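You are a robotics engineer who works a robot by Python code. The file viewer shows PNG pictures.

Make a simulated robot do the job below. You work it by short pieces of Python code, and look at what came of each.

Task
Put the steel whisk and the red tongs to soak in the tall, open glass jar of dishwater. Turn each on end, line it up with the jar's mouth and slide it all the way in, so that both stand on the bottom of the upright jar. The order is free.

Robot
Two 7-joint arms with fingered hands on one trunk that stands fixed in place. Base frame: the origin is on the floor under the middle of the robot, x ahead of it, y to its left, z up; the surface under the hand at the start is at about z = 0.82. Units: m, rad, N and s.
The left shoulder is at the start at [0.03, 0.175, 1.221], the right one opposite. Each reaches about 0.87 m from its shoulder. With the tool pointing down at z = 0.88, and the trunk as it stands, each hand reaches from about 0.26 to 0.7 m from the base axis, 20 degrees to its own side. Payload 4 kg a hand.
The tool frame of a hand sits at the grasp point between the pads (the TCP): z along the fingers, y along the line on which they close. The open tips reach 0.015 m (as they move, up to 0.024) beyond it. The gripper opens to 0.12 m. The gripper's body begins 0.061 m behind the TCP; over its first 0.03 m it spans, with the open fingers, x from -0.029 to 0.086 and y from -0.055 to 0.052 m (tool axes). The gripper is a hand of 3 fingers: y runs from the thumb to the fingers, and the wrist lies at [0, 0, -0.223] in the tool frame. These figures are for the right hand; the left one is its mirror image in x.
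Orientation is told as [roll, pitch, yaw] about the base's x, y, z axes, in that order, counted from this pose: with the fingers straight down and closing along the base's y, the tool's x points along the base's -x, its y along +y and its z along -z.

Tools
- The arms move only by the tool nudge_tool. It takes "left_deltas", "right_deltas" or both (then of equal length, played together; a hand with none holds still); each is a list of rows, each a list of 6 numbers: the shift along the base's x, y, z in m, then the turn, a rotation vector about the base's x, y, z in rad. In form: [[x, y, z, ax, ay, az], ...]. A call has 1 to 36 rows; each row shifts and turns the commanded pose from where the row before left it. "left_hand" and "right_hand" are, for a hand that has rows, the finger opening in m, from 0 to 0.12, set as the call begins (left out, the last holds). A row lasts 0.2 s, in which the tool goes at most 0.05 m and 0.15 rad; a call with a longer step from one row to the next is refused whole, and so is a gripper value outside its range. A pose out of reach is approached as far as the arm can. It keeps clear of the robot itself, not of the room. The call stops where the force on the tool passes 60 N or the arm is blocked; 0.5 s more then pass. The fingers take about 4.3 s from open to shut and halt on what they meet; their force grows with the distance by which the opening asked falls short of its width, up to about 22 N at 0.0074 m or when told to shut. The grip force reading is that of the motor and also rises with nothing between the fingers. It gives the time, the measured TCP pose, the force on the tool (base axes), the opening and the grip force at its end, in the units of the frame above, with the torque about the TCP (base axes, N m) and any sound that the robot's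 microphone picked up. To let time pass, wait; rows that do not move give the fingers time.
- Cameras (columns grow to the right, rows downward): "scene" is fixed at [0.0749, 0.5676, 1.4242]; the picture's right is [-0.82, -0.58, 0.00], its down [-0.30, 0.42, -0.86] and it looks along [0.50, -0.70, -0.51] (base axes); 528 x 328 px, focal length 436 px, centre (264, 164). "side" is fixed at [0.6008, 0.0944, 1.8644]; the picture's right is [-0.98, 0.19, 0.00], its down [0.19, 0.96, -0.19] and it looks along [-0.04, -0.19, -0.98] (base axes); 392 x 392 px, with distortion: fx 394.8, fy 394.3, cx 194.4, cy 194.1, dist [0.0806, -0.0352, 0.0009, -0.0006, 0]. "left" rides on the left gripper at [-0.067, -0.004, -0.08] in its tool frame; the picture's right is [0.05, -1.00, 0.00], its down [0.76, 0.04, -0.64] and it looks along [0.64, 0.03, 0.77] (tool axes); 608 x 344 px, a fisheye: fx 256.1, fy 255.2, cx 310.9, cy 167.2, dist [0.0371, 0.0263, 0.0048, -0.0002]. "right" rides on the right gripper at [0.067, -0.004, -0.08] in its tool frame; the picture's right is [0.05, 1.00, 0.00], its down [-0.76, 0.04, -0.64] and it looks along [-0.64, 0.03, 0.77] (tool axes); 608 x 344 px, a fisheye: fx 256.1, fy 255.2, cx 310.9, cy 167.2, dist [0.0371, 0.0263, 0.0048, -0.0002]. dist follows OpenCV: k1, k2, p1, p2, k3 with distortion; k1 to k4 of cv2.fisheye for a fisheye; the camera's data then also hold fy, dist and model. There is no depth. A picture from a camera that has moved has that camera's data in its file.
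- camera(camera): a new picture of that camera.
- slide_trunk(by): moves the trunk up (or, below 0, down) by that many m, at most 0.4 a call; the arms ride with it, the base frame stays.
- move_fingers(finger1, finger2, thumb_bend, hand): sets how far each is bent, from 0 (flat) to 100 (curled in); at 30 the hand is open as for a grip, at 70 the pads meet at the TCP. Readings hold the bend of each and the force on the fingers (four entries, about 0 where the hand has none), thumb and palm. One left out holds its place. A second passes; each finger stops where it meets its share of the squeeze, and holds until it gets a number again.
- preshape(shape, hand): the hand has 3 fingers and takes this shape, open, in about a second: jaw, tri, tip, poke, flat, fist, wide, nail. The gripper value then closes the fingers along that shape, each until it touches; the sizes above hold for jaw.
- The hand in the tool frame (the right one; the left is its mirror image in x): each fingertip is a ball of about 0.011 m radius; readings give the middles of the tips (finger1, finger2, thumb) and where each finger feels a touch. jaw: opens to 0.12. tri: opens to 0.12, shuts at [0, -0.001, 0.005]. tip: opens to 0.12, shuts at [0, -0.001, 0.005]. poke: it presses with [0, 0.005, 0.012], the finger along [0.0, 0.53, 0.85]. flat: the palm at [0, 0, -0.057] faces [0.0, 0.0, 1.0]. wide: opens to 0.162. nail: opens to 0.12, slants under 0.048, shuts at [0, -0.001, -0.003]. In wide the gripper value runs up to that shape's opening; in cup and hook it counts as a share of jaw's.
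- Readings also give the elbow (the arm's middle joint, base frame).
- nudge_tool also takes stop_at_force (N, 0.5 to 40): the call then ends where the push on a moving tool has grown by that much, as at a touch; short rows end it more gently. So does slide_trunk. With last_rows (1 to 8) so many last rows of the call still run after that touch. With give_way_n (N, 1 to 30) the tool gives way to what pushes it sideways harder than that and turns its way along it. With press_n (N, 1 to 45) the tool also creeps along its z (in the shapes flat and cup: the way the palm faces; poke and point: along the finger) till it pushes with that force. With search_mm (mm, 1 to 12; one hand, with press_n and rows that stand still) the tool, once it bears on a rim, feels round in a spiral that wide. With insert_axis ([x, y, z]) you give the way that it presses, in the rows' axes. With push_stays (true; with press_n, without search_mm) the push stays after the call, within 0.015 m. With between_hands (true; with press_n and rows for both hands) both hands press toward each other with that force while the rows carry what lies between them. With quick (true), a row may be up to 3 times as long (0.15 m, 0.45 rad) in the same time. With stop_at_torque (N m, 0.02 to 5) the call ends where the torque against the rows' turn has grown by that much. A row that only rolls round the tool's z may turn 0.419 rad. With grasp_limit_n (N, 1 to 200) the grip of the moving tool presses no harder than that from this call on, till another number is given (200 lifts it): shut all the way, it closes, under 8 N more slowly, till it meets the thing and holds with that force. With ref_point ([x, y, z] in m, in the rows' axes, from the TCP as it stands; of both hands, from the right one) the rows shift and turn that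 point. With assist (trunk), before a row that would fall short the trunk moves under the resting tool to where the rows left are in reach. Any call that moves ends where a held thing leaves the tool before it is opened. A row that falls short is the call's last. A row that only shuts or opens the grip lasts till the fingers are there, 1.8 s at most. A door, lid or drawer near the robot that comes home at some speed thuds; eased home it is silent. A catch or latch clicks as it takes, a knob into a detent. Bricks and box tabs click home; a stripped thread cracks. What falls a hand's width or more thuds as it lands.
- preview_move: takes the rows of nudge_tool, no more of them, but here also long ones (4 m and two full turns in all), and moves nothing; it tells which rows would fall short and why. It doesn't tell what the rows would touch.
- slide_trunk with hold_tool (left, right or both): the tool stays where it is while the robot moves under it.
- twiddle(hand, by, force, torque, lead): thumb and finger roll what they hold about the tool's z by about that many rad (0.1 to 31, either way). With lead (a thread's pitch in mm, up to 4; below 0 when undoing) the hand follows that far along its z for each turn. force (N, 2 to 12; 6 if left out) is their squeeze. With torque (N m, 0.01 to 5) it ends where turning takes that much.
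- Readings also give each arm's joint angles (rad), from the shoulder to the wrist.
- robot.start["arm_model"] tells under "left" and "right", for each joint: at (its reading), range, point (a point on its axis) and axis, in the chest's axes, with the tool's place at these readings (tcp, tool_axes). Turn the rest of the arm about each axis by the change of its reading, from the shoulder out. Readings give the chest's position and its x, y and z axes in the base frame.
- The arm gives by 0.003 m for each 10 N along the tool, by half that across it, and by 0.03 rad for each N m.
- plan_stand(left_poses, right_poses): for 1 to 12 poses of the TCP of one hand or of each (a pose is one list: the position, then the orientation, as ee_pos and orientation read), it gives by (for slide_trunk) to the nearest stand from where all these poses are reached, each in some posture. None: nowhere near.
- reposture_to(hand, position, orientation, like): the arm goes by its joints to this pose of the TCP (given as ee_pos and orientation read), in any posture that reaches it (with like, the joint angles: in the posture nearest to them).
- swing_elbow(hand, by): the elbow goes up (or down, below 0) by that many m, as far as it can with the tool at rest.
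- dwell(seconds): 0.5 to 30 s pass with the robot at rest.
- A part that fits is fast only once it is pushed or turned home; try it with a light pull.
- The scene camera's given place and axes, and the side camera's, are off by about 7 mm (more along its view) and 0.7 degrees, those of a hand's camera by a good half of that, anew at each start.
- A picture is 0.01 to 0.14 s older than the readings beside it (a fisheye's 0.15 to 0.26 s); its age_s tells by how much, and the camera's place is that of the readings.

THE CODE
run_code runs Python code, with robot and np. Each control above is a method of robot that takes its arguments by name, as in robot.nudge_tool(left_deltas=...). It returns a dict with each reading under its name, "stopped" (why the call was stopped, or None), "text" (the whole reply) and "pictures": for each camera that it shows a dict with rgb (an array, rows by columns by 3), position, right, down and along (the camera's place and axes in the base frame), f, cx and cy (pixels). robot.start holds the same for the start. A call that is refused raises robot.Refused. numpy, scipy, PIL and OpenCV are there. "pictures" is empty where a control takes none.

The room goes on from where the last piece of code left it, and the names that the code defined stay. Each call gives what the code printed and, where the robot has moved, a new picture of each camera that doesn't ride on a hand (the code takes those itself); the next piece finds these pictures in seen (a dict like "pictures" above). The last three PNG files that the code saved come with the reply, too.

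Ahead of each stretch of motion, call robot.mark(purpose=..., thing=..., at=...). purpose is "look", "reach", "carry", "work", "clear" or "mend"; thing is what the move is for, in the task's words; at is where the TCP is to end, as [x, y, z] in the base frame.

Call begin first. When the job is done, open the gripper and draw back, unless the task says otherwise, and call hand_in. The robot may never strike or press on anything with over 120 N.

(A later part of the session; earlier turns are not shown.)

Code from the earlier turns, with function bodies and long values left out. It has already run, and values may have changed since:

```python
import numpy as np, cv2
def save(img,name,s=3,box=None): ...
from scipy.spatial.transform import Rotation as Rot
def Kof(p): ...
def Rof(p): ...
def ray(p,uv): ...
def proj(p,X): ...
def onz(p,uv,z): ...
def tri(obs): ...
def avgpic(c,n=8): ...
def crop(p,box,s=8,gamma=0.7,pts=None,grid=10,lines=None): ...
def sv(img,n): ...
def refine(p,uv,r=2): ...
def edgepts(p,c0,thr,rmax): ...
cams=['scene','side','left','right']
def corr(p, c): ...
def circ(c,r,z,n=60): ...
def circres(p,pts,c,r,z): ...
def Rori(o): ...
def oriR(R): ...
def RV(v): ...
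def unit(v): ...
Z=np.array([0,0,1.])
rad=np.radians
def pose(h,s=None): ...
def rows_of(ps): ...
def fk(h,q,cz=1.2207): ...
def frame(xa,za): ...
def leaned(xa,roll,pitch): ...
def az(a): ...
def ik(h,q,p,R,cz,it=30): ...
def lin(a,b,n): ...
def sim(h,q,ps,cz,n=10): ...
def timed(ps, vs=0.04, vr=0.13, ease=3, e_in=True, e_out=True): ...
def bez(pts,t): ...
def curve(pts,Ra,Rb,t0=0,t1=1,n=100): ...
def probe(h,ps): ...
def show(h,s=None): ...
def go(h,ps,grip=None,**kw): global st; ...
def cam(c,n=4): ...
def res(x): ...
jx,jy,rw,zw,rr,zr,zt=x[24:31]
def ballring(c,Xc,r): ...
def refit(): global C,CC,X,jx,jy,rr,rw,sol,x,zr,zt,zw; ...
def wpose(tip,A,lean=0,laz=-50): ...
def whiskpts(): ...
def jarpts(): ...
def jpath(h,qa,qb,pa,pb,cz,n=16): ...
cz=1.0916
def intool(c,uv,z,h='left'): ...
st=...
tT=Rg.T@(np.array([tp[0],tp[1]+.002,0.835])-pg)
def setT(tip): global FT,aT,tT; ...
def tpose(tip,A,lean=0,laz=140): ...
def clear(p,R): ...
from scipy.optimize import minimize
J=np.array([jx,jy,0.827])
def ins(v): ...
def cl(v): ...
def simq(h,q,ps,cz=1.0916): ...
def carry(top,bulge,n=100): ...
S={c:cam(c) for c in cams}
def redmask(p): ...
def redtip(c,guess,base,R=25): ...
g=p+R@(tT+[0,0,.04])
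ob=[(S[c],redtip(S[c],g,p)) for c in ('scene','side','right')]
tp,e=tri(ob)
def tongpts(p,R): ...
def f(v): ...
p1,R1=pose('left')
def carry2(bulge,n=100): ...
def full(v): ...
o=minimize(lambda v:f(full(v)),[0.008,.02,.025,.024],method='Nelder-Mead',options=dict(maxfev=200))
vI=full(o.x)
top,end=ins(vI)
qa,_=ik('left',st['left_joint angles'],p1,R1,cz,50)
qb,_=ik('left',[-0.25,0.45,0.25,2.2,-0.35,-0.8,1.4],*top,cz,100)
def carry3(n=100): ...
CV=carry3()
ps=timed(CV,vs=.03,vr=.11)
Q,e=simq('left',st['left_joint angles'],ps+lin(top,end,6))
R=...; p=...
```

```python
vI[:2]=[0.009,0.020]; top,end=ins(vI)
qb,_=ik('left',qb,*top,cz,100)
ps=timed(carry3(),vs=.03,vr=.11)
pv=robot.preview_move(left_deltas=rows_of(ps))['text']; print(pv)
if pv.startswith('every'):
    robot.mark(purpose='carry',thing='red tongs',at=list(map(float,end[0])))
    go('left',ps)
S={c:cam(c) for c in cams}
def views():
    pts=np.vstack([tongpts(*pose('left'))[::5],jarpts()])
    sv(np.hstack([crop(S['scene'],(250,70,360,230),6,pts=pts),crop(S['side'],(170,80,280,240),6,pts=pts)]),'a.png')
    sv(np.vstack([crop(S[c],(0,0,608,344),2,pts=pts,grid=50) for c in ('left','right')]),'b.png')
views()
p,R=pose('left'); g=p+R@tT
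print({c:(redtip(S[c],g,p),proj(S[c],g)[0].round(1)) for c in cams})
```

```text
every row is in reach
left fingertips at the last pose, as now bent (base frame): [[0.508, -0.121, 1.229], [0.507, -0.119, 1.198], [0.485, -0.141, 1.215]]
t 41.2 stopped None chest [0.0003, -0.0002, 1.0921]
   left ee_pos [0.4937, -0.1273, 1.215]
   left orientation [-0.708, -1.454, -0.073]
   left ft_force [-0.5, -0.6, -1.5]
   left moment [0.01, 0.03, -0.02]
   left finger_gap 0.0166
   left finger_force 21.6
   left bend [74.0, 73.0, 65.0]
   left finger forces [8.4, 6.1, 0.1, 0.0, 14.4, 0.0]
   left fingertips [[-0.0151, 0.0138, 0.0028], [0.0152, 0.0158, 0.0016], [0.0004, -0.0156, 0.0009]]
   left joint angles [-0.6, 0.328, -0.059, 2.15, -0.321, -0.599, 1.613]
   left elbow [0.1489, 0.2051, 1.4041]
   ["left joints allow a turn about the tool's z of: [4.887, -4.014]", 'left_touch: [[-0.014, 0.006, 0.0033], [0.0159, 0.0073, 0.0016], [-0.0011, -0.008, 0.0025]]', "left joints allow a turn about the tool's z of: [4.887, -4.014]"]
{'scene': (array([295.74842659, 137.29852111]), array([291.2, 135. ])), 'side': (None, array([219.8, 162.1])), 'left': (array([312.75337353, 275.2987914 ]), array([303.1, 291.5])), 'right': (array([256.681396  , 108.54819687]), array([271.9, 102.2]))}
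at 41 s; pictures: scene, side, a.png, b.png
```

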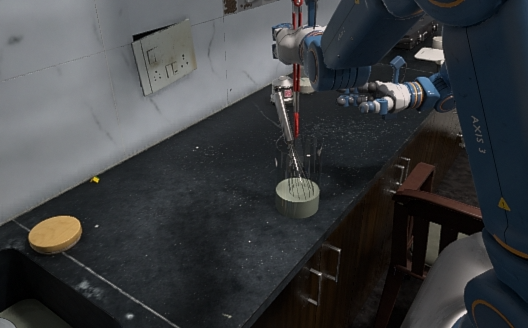

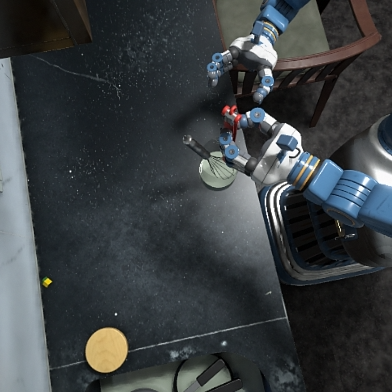

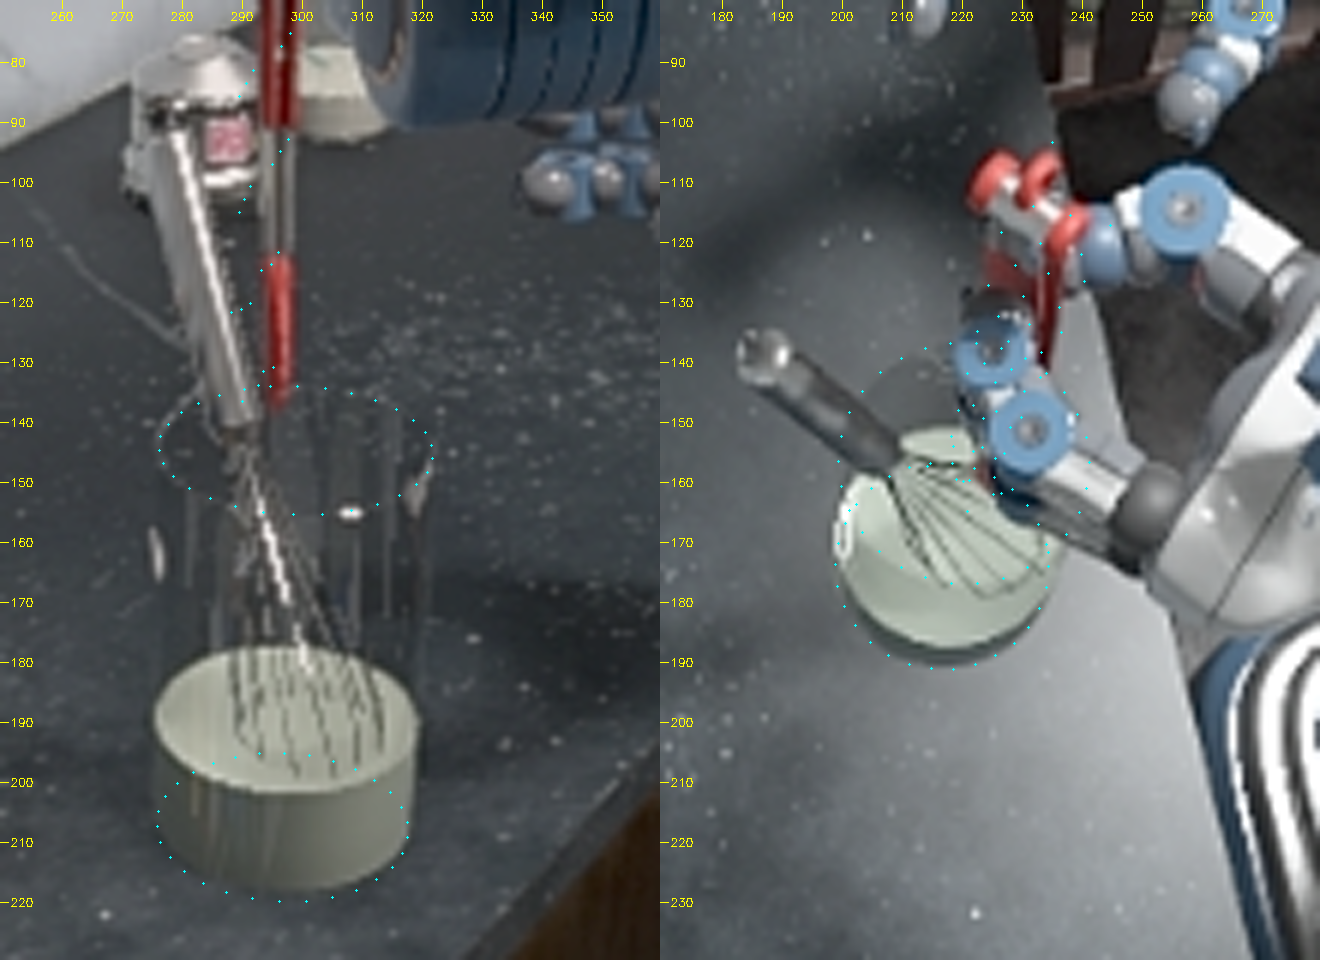

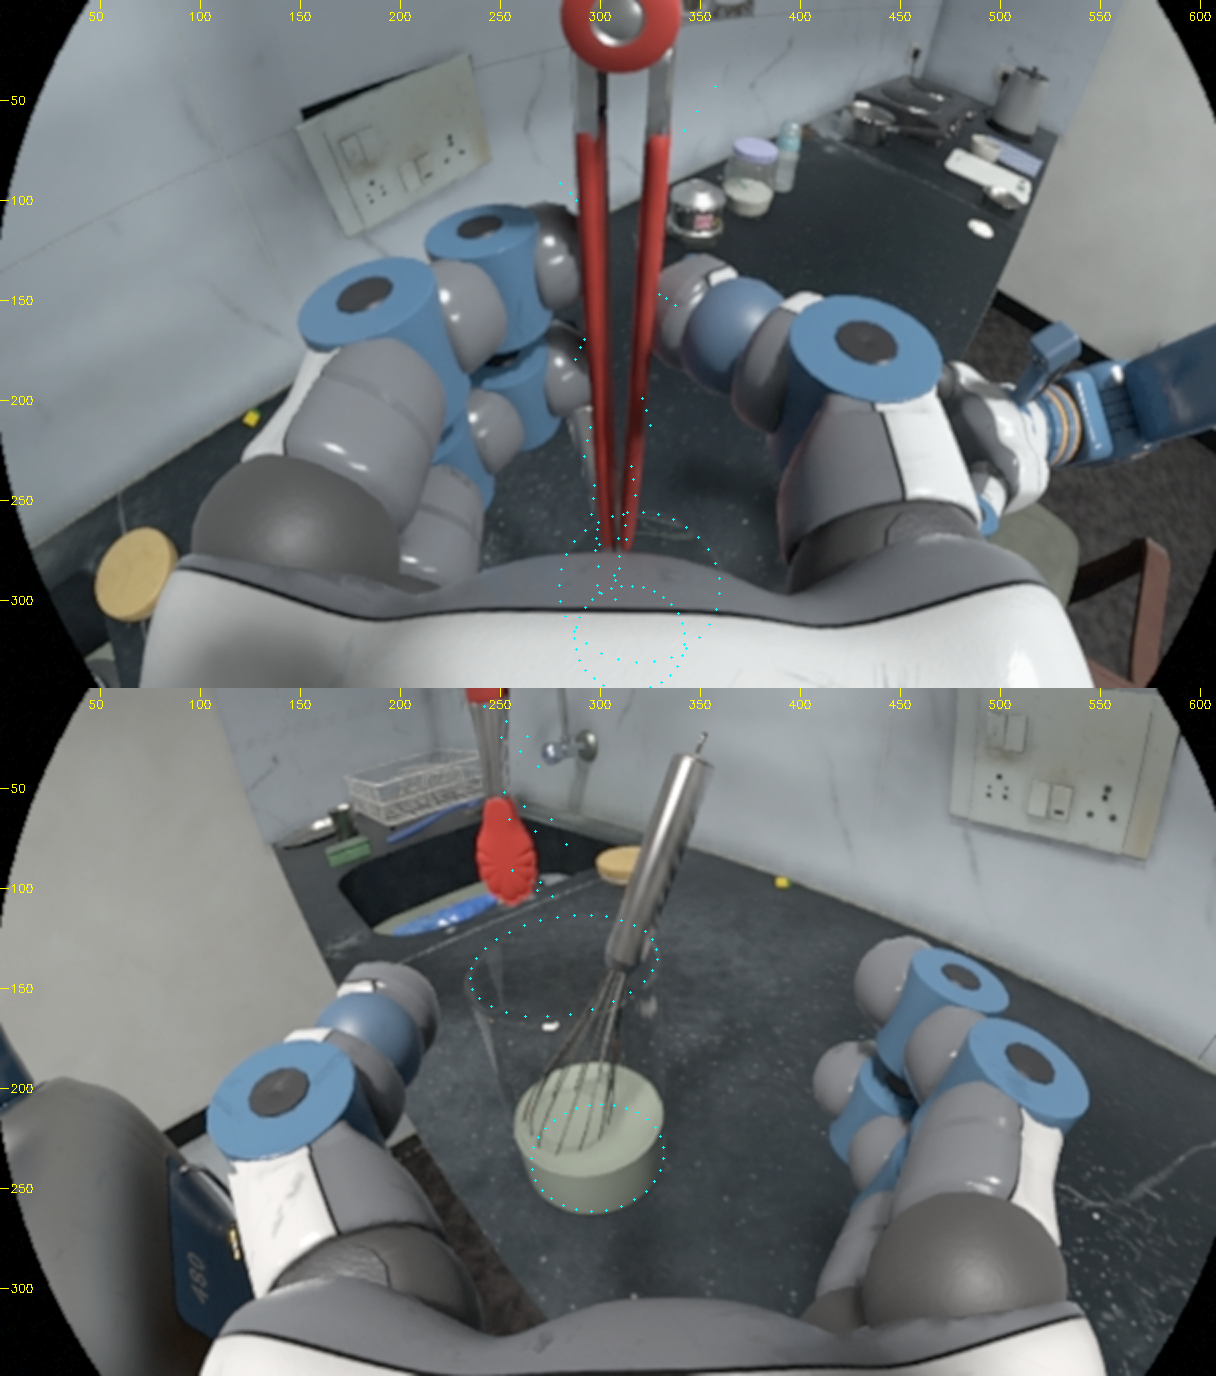

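```python
U=proj(S['right'],circ((jx,jy),rw,zw)); print(U.min(0),U.max(0))
du=np.array([(256.7+332)/2,(186.5+243)/2])-(U.min(0)+U.max(0))/2; print('right camera offset',du)
tp,e=tri([(S['scene'],(295.9,138)),(S['right'],np.array([256.7,108.5])-du)]); print(tp,e,proj(S['side'],tp),R.T@(tp-p))
setT(R.T@(tp-p))
top,end=ins(vI)
mid=tpose(J+[0.021,0.0235,.062],-45,5,170)
cv=curve([p,(p+mid[0])/2+[0.002,0.002,0],mid[0]],R,mid[1])
c_=np.array([clear(*q) for q in cv[::10]]); print(c_.round(4).T)
if c_.min()>0.006:
    ps=timed(cv,vs=0.016,ease=2); print(len(ps)); go('left',ps)
    S={c:cam(c) for c in cams}; views()
    p,R=pose('left'); g=p+R@tT
    print({c:(redtip(S[c],g,p),proj(S[c],g)[0].round(1)) for c in cams})
```

```text
[257.89324994 184.97991838] [330.66660131 239.97514762]
right camera offset [0.07007438 2.272467  ]
[ 0.48855962 -0.1267055   1.01179075] [0.0003, 0.0003] [[226.88784087 163.30133574]] [0.20242727 0.01222594 0.01394646]
[[1.     1.     1.     0.0107 0.0096 0.0086 0.0087 0.0087 0.0087 0.0086
  0.0084]
 [0.046  0.0399 0.0336 0.0276 0.0235 0.0184 0.0137 0.0099 0.0082 0.0081
  0.0088]]
11
t 43.6 stopped None chest [0.0006, -0.0004, 1.0916]
   left ee_pos [0.4994, -0.1241, 1.0918]
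   left orientation [-2.686, -1.547, 1.908]
   left ft_force [-0.8, 0.8, -0.7]
   left moment [-0.01, 0.01, 0.02]
   left finger_gap 0.017
   left finger_force 22.1
   left bend [74.0, 73.0, 65.0]
   left finger forces [8.8, 6.2, 0.1, 0.1, 15.1, 0.0]
   left fingertips [[-0.0151, 0.0138, 0.0028], [0.0152, 0.0158, 0.0016], [0.0004, -0.0156, 0.0009]]
   left joint angles [-0.51, 0.674, -0.119, 2.25, -0.377, -1.166, 1.482]
   left elbow [0.2407, 0.1506, 1.3559]
   ["left joints allow a turn about the tool's z of: [4.363, -3.84]", 'left_touch: [[-0.014, 0.005, 0.0017], [0.0155, 0.0074, 0.002], [-0.0013, -0.0076, 0.0022]]', "left joints allow a turn about the tool's z of: [4.363, -3.84]"]
{'scene': (array([282.90781652, 180.14526656]), array([283.1, 183.5])), 'side': (array([210.70745328, 176.21938396]), array([210.9, 177.6])), 'left': (None, array([308.2, 304.3])), 'right': (array([297.02175351, 181.9774112 ]), array([295.6, 182.2]))}
at 44 s; pictures: scene, side, a.png, b.png
```

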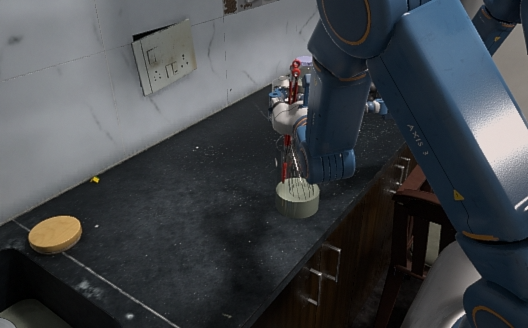

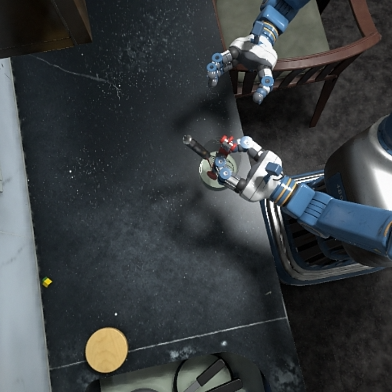

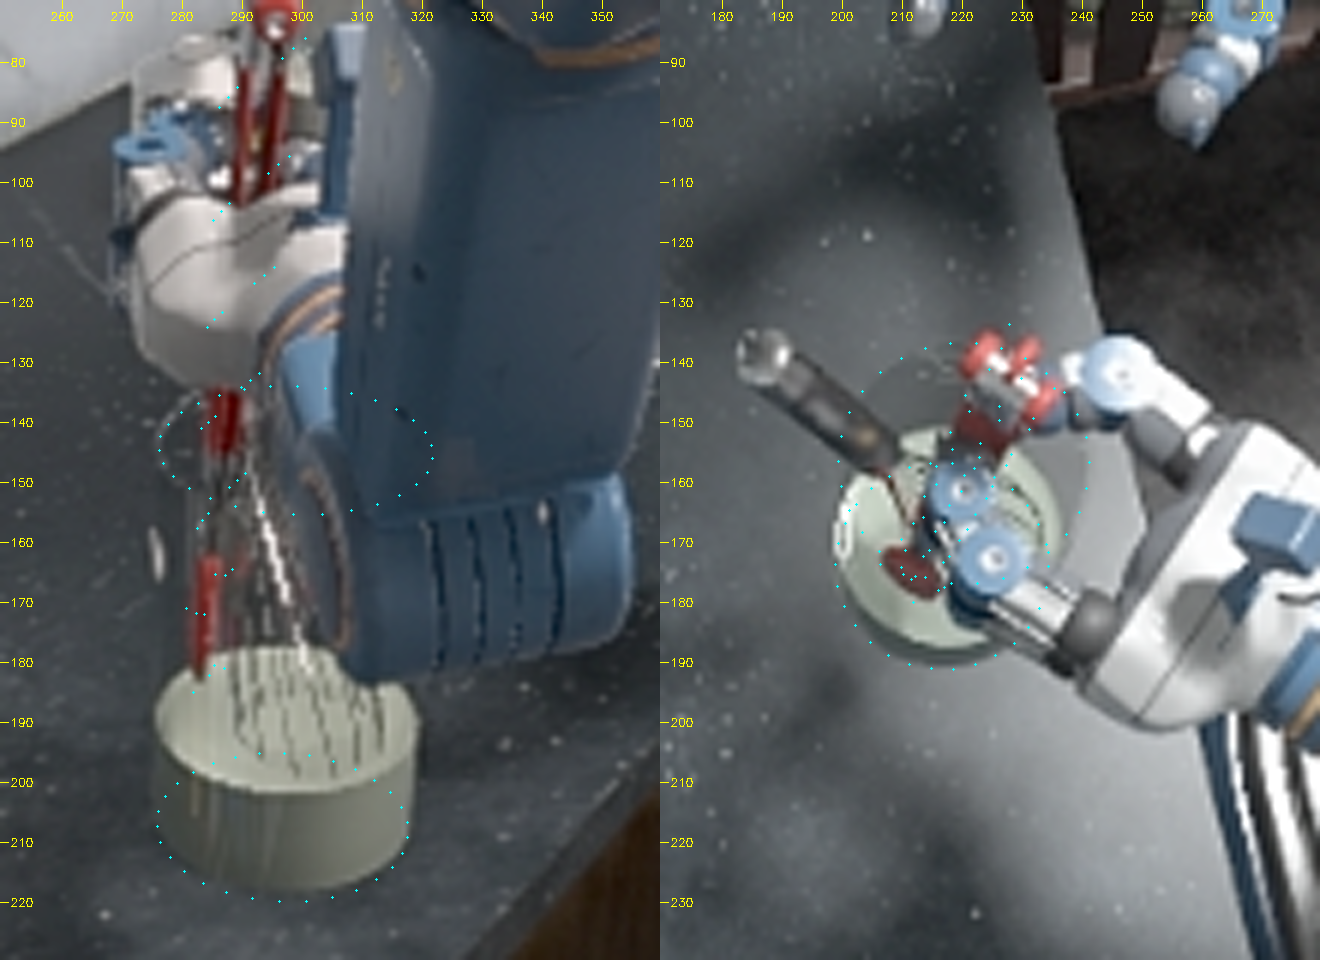

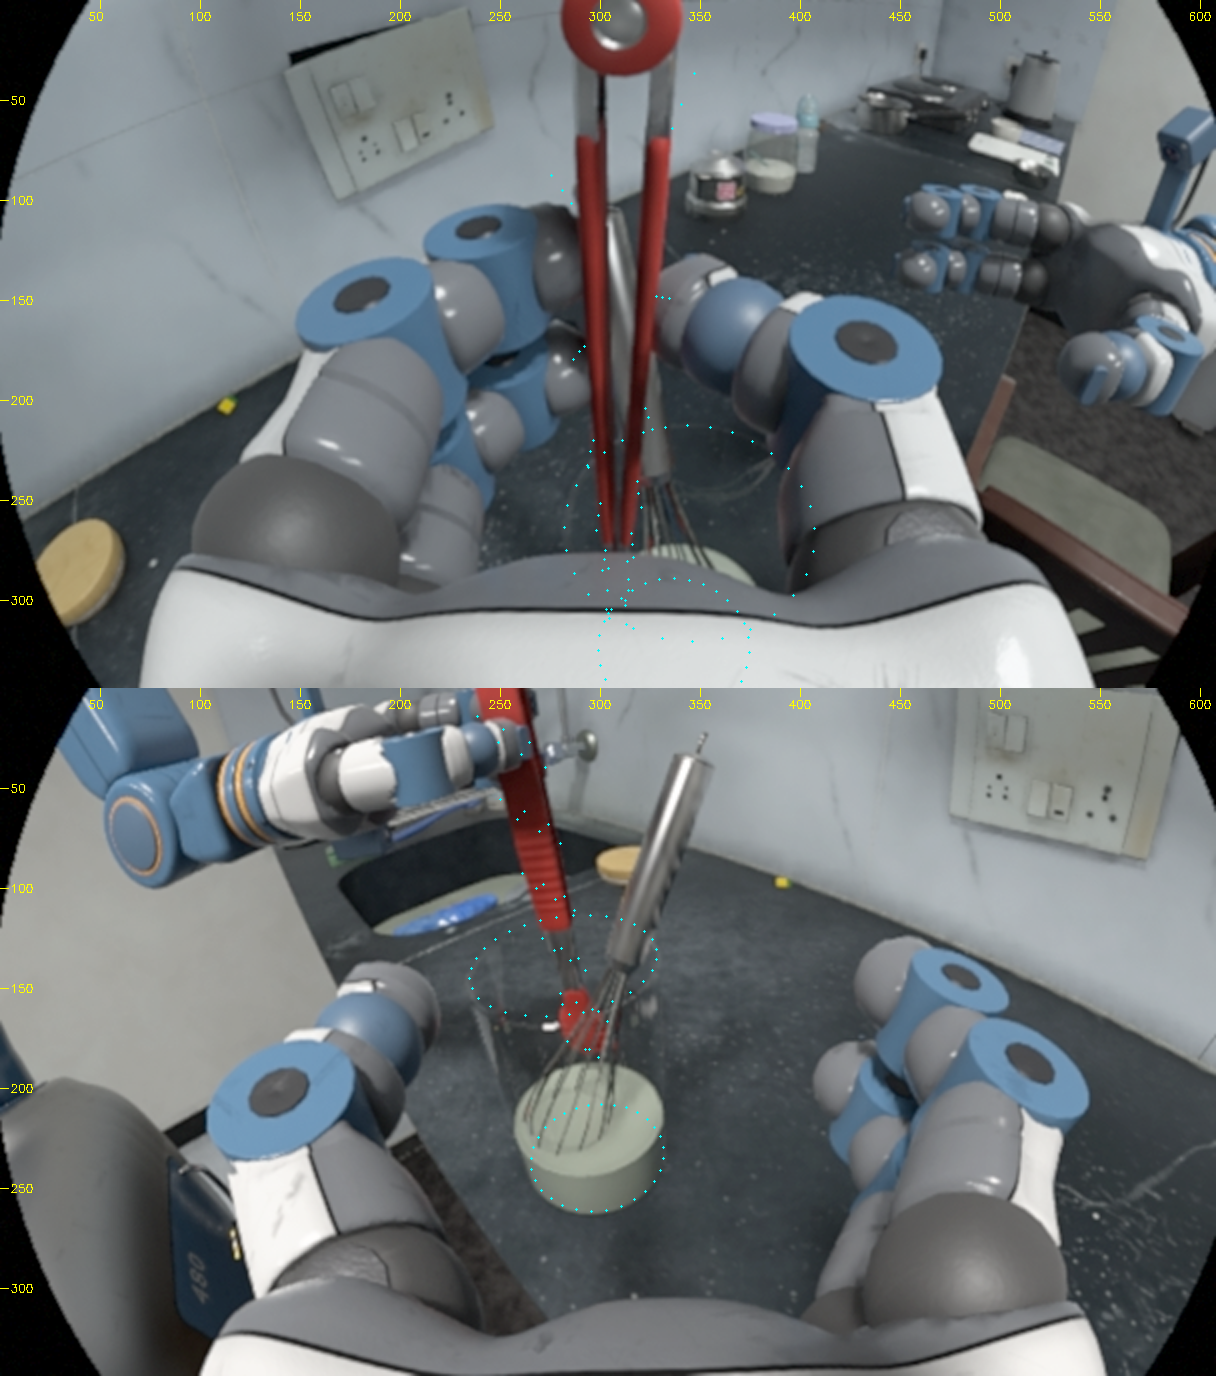

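```python
p,R=pose('left'); near=(end[0]+[0,0,.008],end[1])
ps=[(p,R)]+lin((p,R),near,11)
ps+= [(near[0]-[0,0,.003+.0015*i],near[1]) for i in range(0,8)]
go('left',ps,stop_at_force=2.5)
p,R=pose('left'); print('tip',p+R@tT)
S={c:cam(c) for c in cams}; views()
```

```text
t 47.8 stopped stopped in row 18 (left hand): the force on the tool changed by as much as was asked; the commanded pose now lies on the row's line, as far along as the tool got chest [0.0004, -0.0003, 1.0915]
   left ee_pos [0.496, -0.1215, 1.0272]
   left orientation [2.952, -1.524, 2.545]
   left ft_force [-0.4, -1.4, -0.4]
   left moment [0.0, 0.02, -0.03]
   left finger_gap 0.0171
   left finger_force 21.7
   left bend [74.0, 73.0, 65.0]
   left finger forces [8.2, 6.5, 0.0, 0.0, 14.9, 0.1]
   left fingertips [[-0.0144, 0.0132, 0.0033], [0.0146, 0.016, 0.0027], [0.0004, -0.0156, 0.0009]]
   left joint angles [-0.456, 0.876, -0.14, 2.229, -0.422, -1.375, 1.429]
   left elbow [0.2805, 0.1276, 1.3074]
   ["left joints allow a turn about the tool's z of: [3.665, -3.665]", "stopped in row 18 (left hand): the force on the tool changed by as much as was asked; the commanded pose now lies on the row's line, as far along as the tool got", 'left_touch: [[-0.0157, 0.0061, 0.0017], [0.0155, 0.0074, 0.0013], [-0.0005, -0.0073, 0.0025]]', "left joints allow a turn about the tool's z of: [3.665, -3.665]"]
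tip [ 0.52232483 -0.12804148  0.82574284]
at 48 s; pictures: scene, side, a.png, b.png
```

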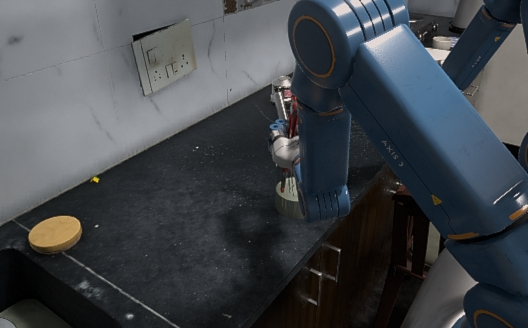

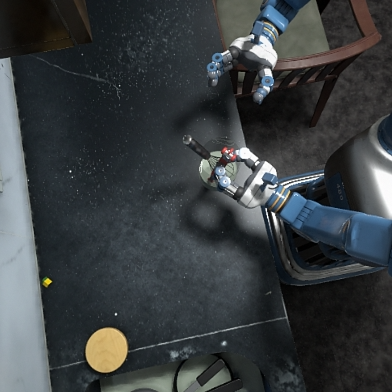

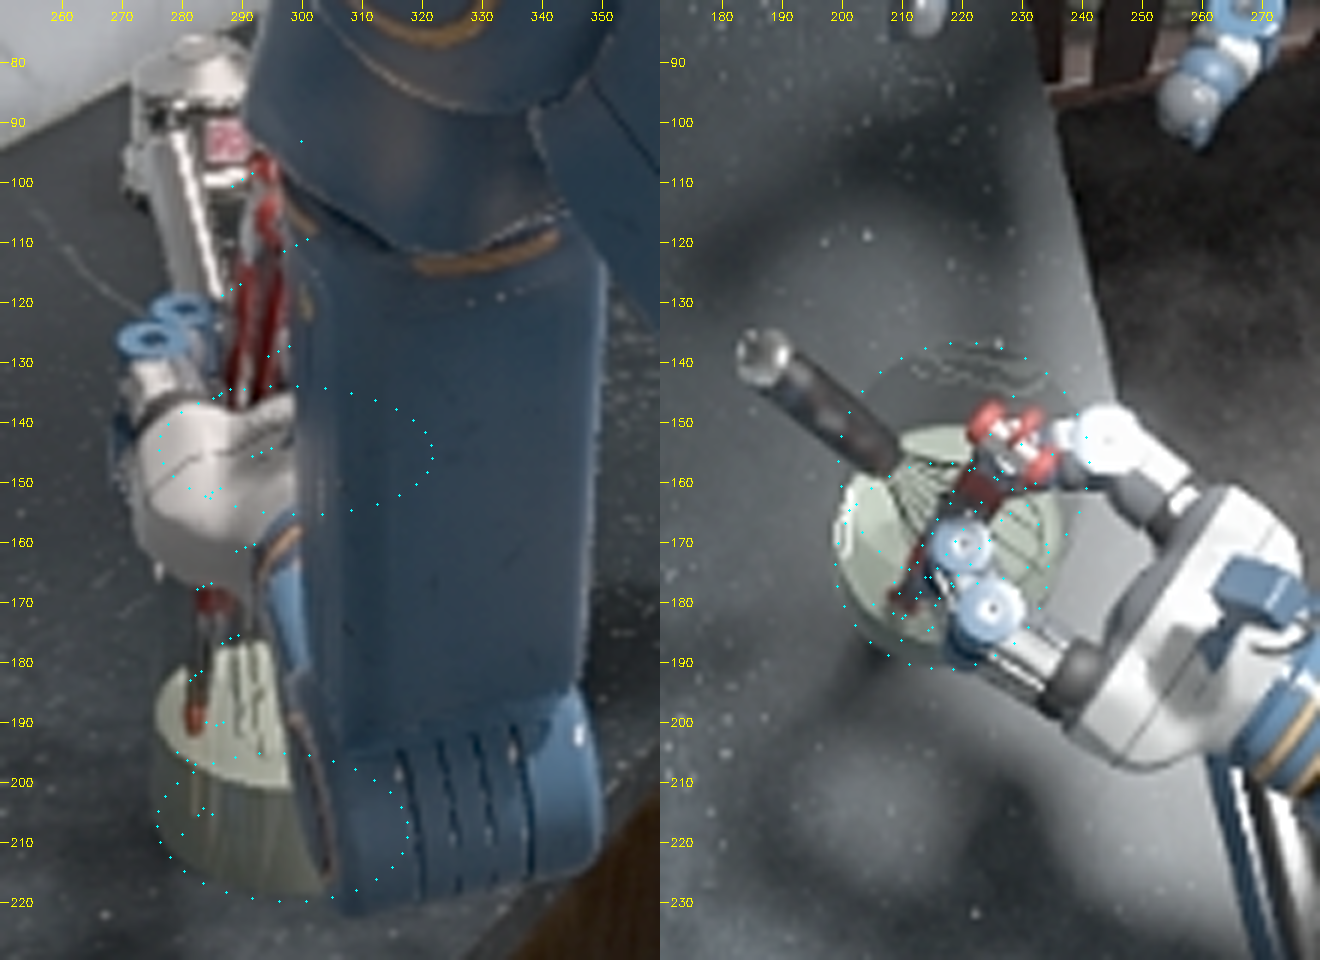

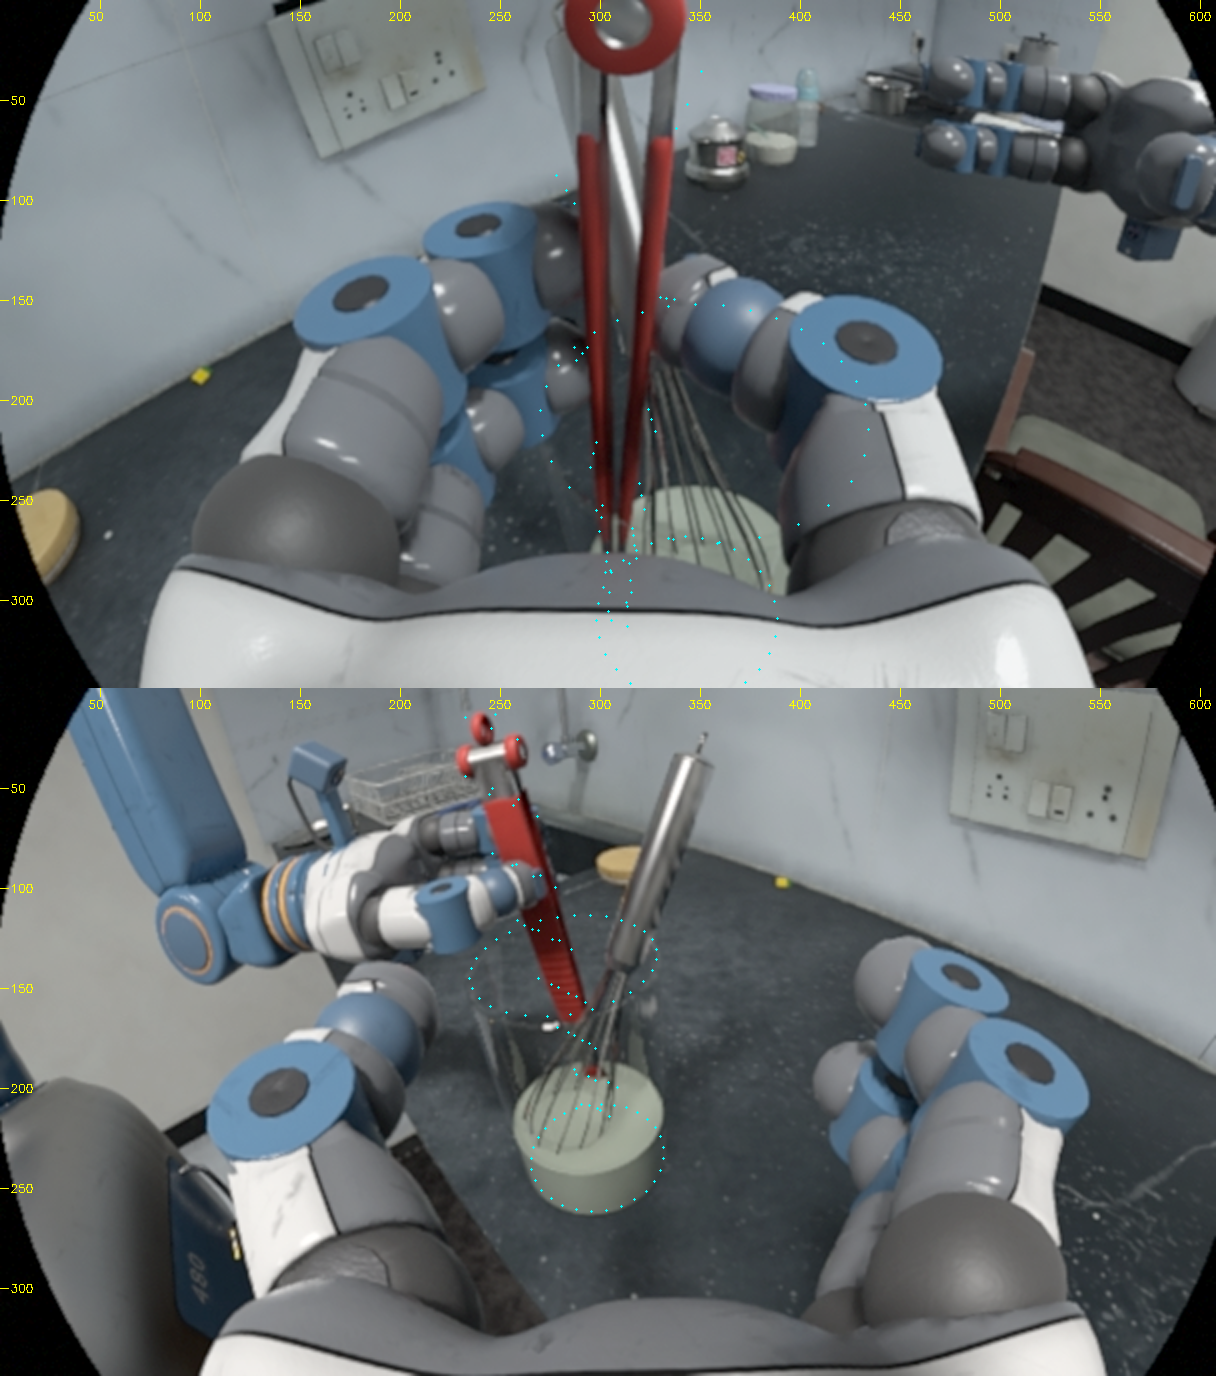

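```python
p,R=pose('left'); backL=p-0.11*az(-52)+[0,0,.045]
robot.mark(purpose='clear',thing='red tongs',at=list(map(float,backL)))
st=robot.nudge_tool(left_deltas=[[0]*6],left_hand=0.06); show('left')
S={c:cam(c) for c in cams}
def views():
    pts=jarpts()
    sv(np.hstack([crop(S['scene'],(240,70,350,230),6,pts=pts),crop(S['side'],(170,80,280,240),6,pts=pts)]),'a.png')
    sv(np.vstack([crop(S[c],(0,0,608,344),2,pts=pts,grid=50) for c in ('left','right')]),'b.png')
views()
```

```text
t 49.5 stopped None chest [0.0004, -0.0003, 1.0915]
   left ee_pos [0.4963, -0.1224, 1.0263]
   left orientation [2.943, -1.522, 2.551]
   left ft_force [-0.1, 0.8, 0.3]
   left moment [0.0, 0.01, -0.01]
   left finger_gap 0.0588
   left finger_force 0.0
   left bend [50.0, 50.0, 50.0]
   left finger forces [0.0, 0.0, 0.0, 0.0, 0.0, 0.1]
   left fingertips [[-0.0164, 0.0414, 0.0046], [0.0144, 0.0404, 0.0051], [0.0002, -0.0411, 0.0034]]
   left joint angles [-0.456, 0.878, -0.138, 2.231, -0.422, -1.379, 1.428]
   left elbow [0.2839, 0.1261, 1.3057]
   ["left joints allow a turn about the tool's z of: [3.665, -3.665]", 'left_mean force: [-0.15, -0.09, -0.04]', "left joints allow a turn about the tool's z of: [3.665, -3.665]"]
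at 49 s; pictures: scene, side, a.png, b.png
```

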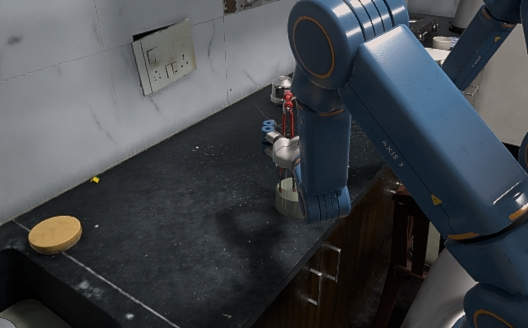

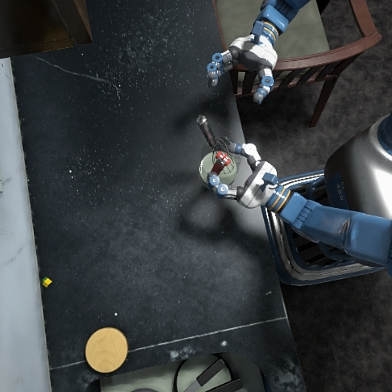

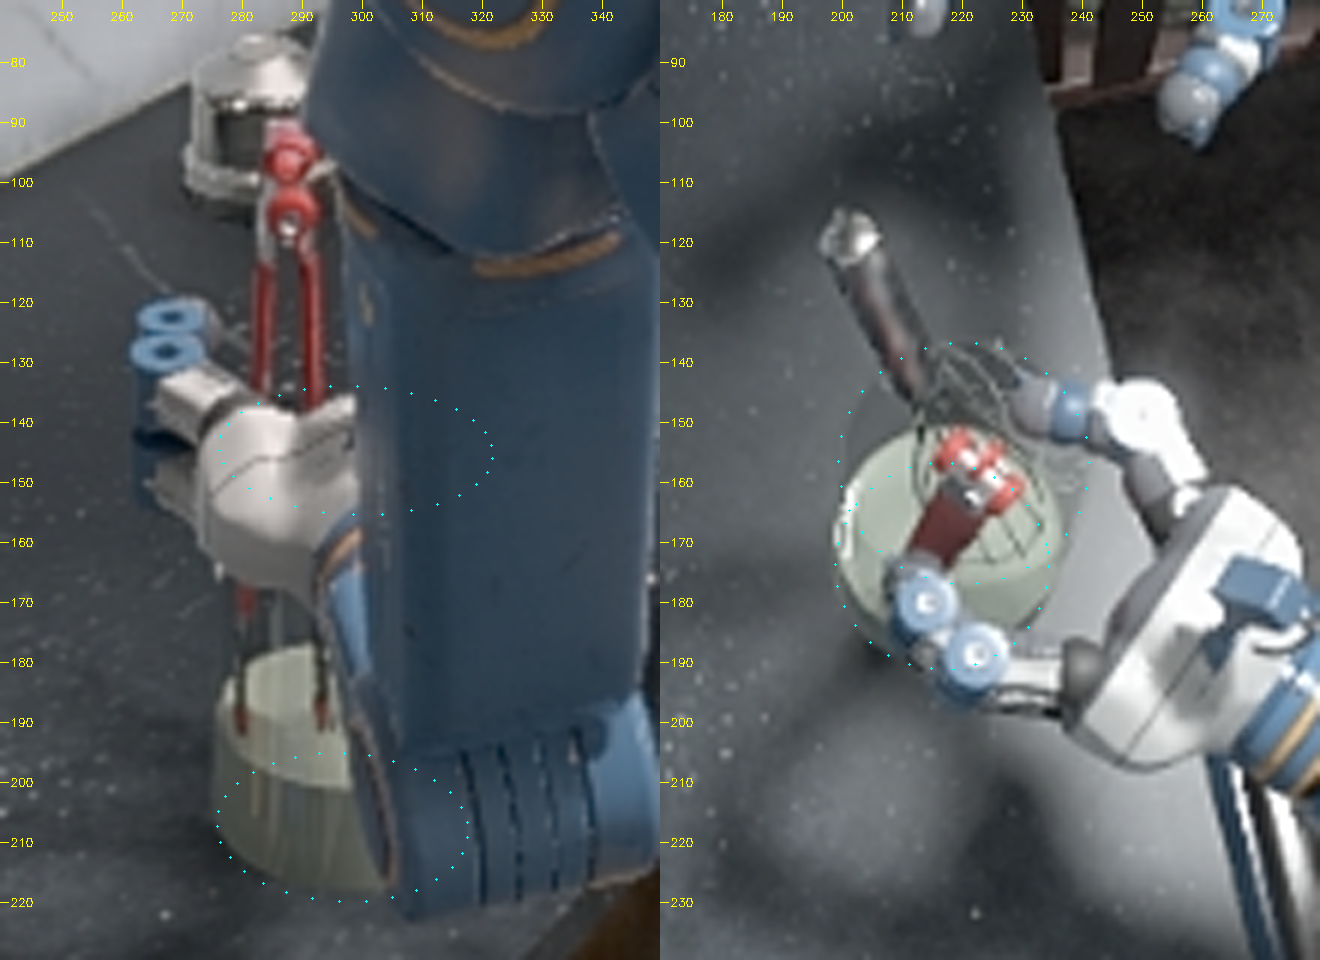

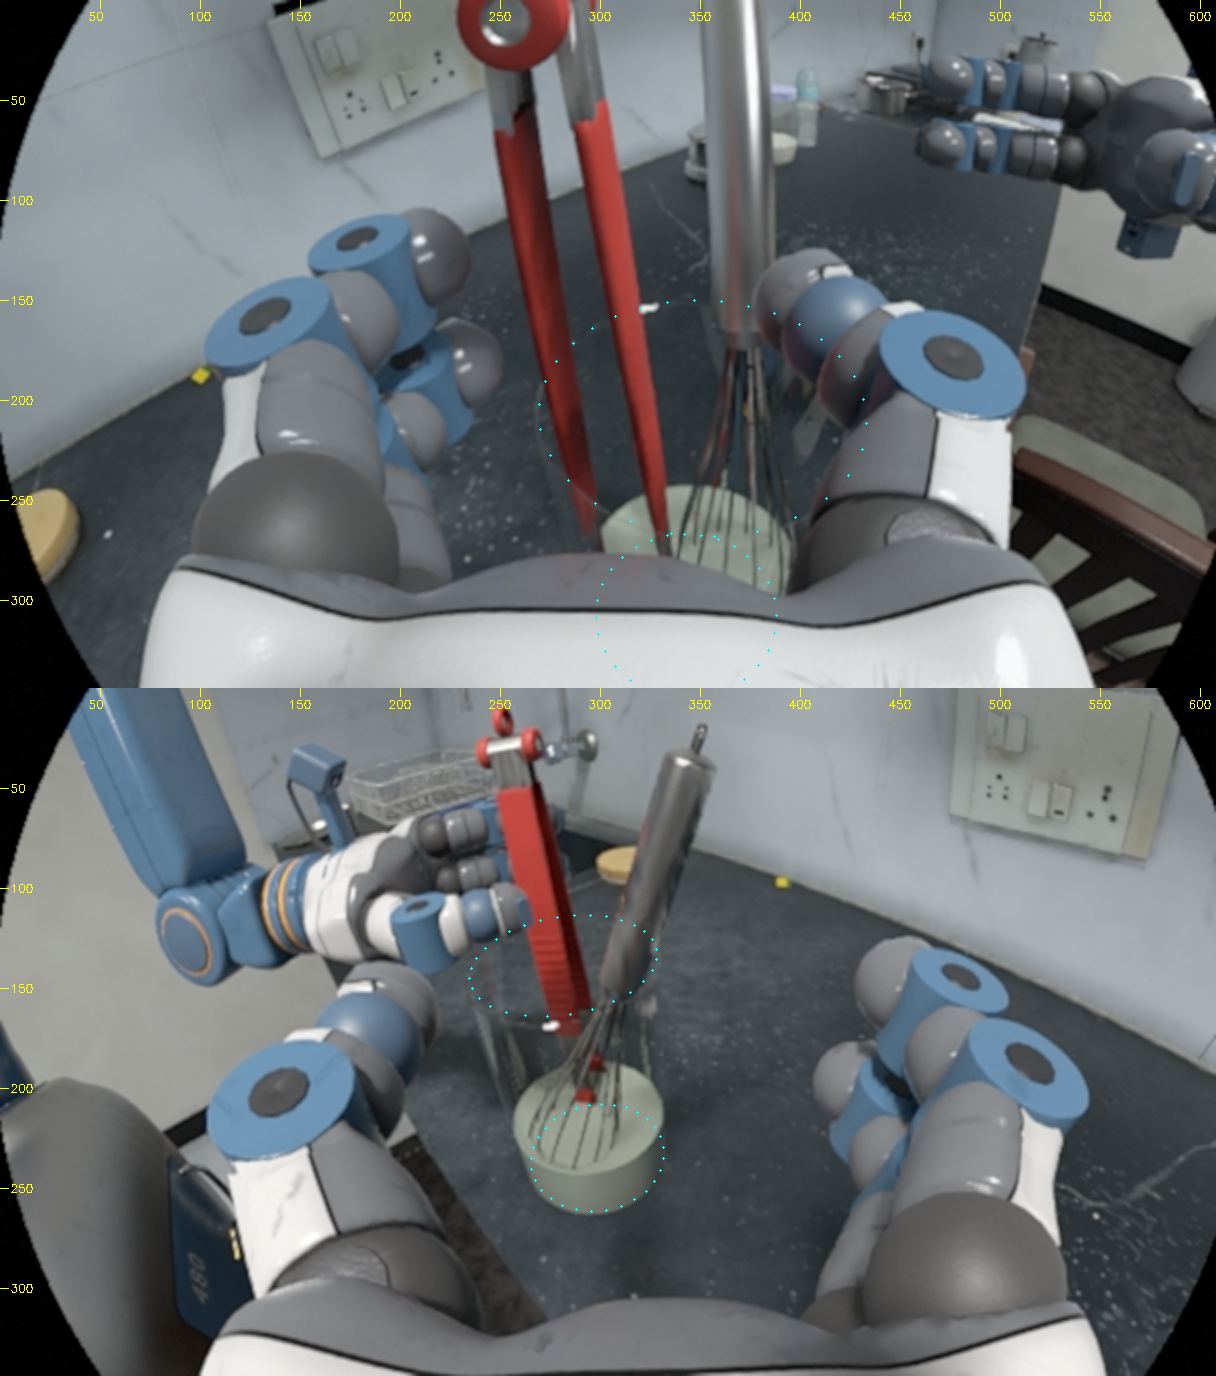

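```python
p,R=pose('left'); backL=p-0.12*az(-55)+[0,0,.045]
ps=timed([(p,R)]+lin((p,R),(backL,R),10),vs=0.025)
pv=robot.preview_move(left_deltas=rows_of(ps))['text']; print(pv)
if pv.startswith('every'):
    robot.mark(purpose='clear',thing='red tongs',at=list(map(float,backL)))
    go('left',ps,0.09)
S={c:cam(c) for c in cams}; views()
sv(np.hstack([crop(S['left'],(230,10,400,290),4,grid=20),crop(S['right'],(215,0,385,280),4,grid=20)]),'c.png')
```

```text
left hand would fall short: row 8, 9 (row 8: joint 4 at its end (1 is at the shoulder); short by 0.006 m and 0.0 rad; the last pose is in reach with the trunk moved by 0.05 m; with assist the robot looks for a place from which the rows are in reach)
left fingertips at the last pose, as now bent (base frame): [[0.459, 0.002, 1.088], [0.459, 0.0, 1.057], [0.4, -0.055, 1.071]]
at 49 s; pictures: scene, side, a.png, b.png, c.png
```

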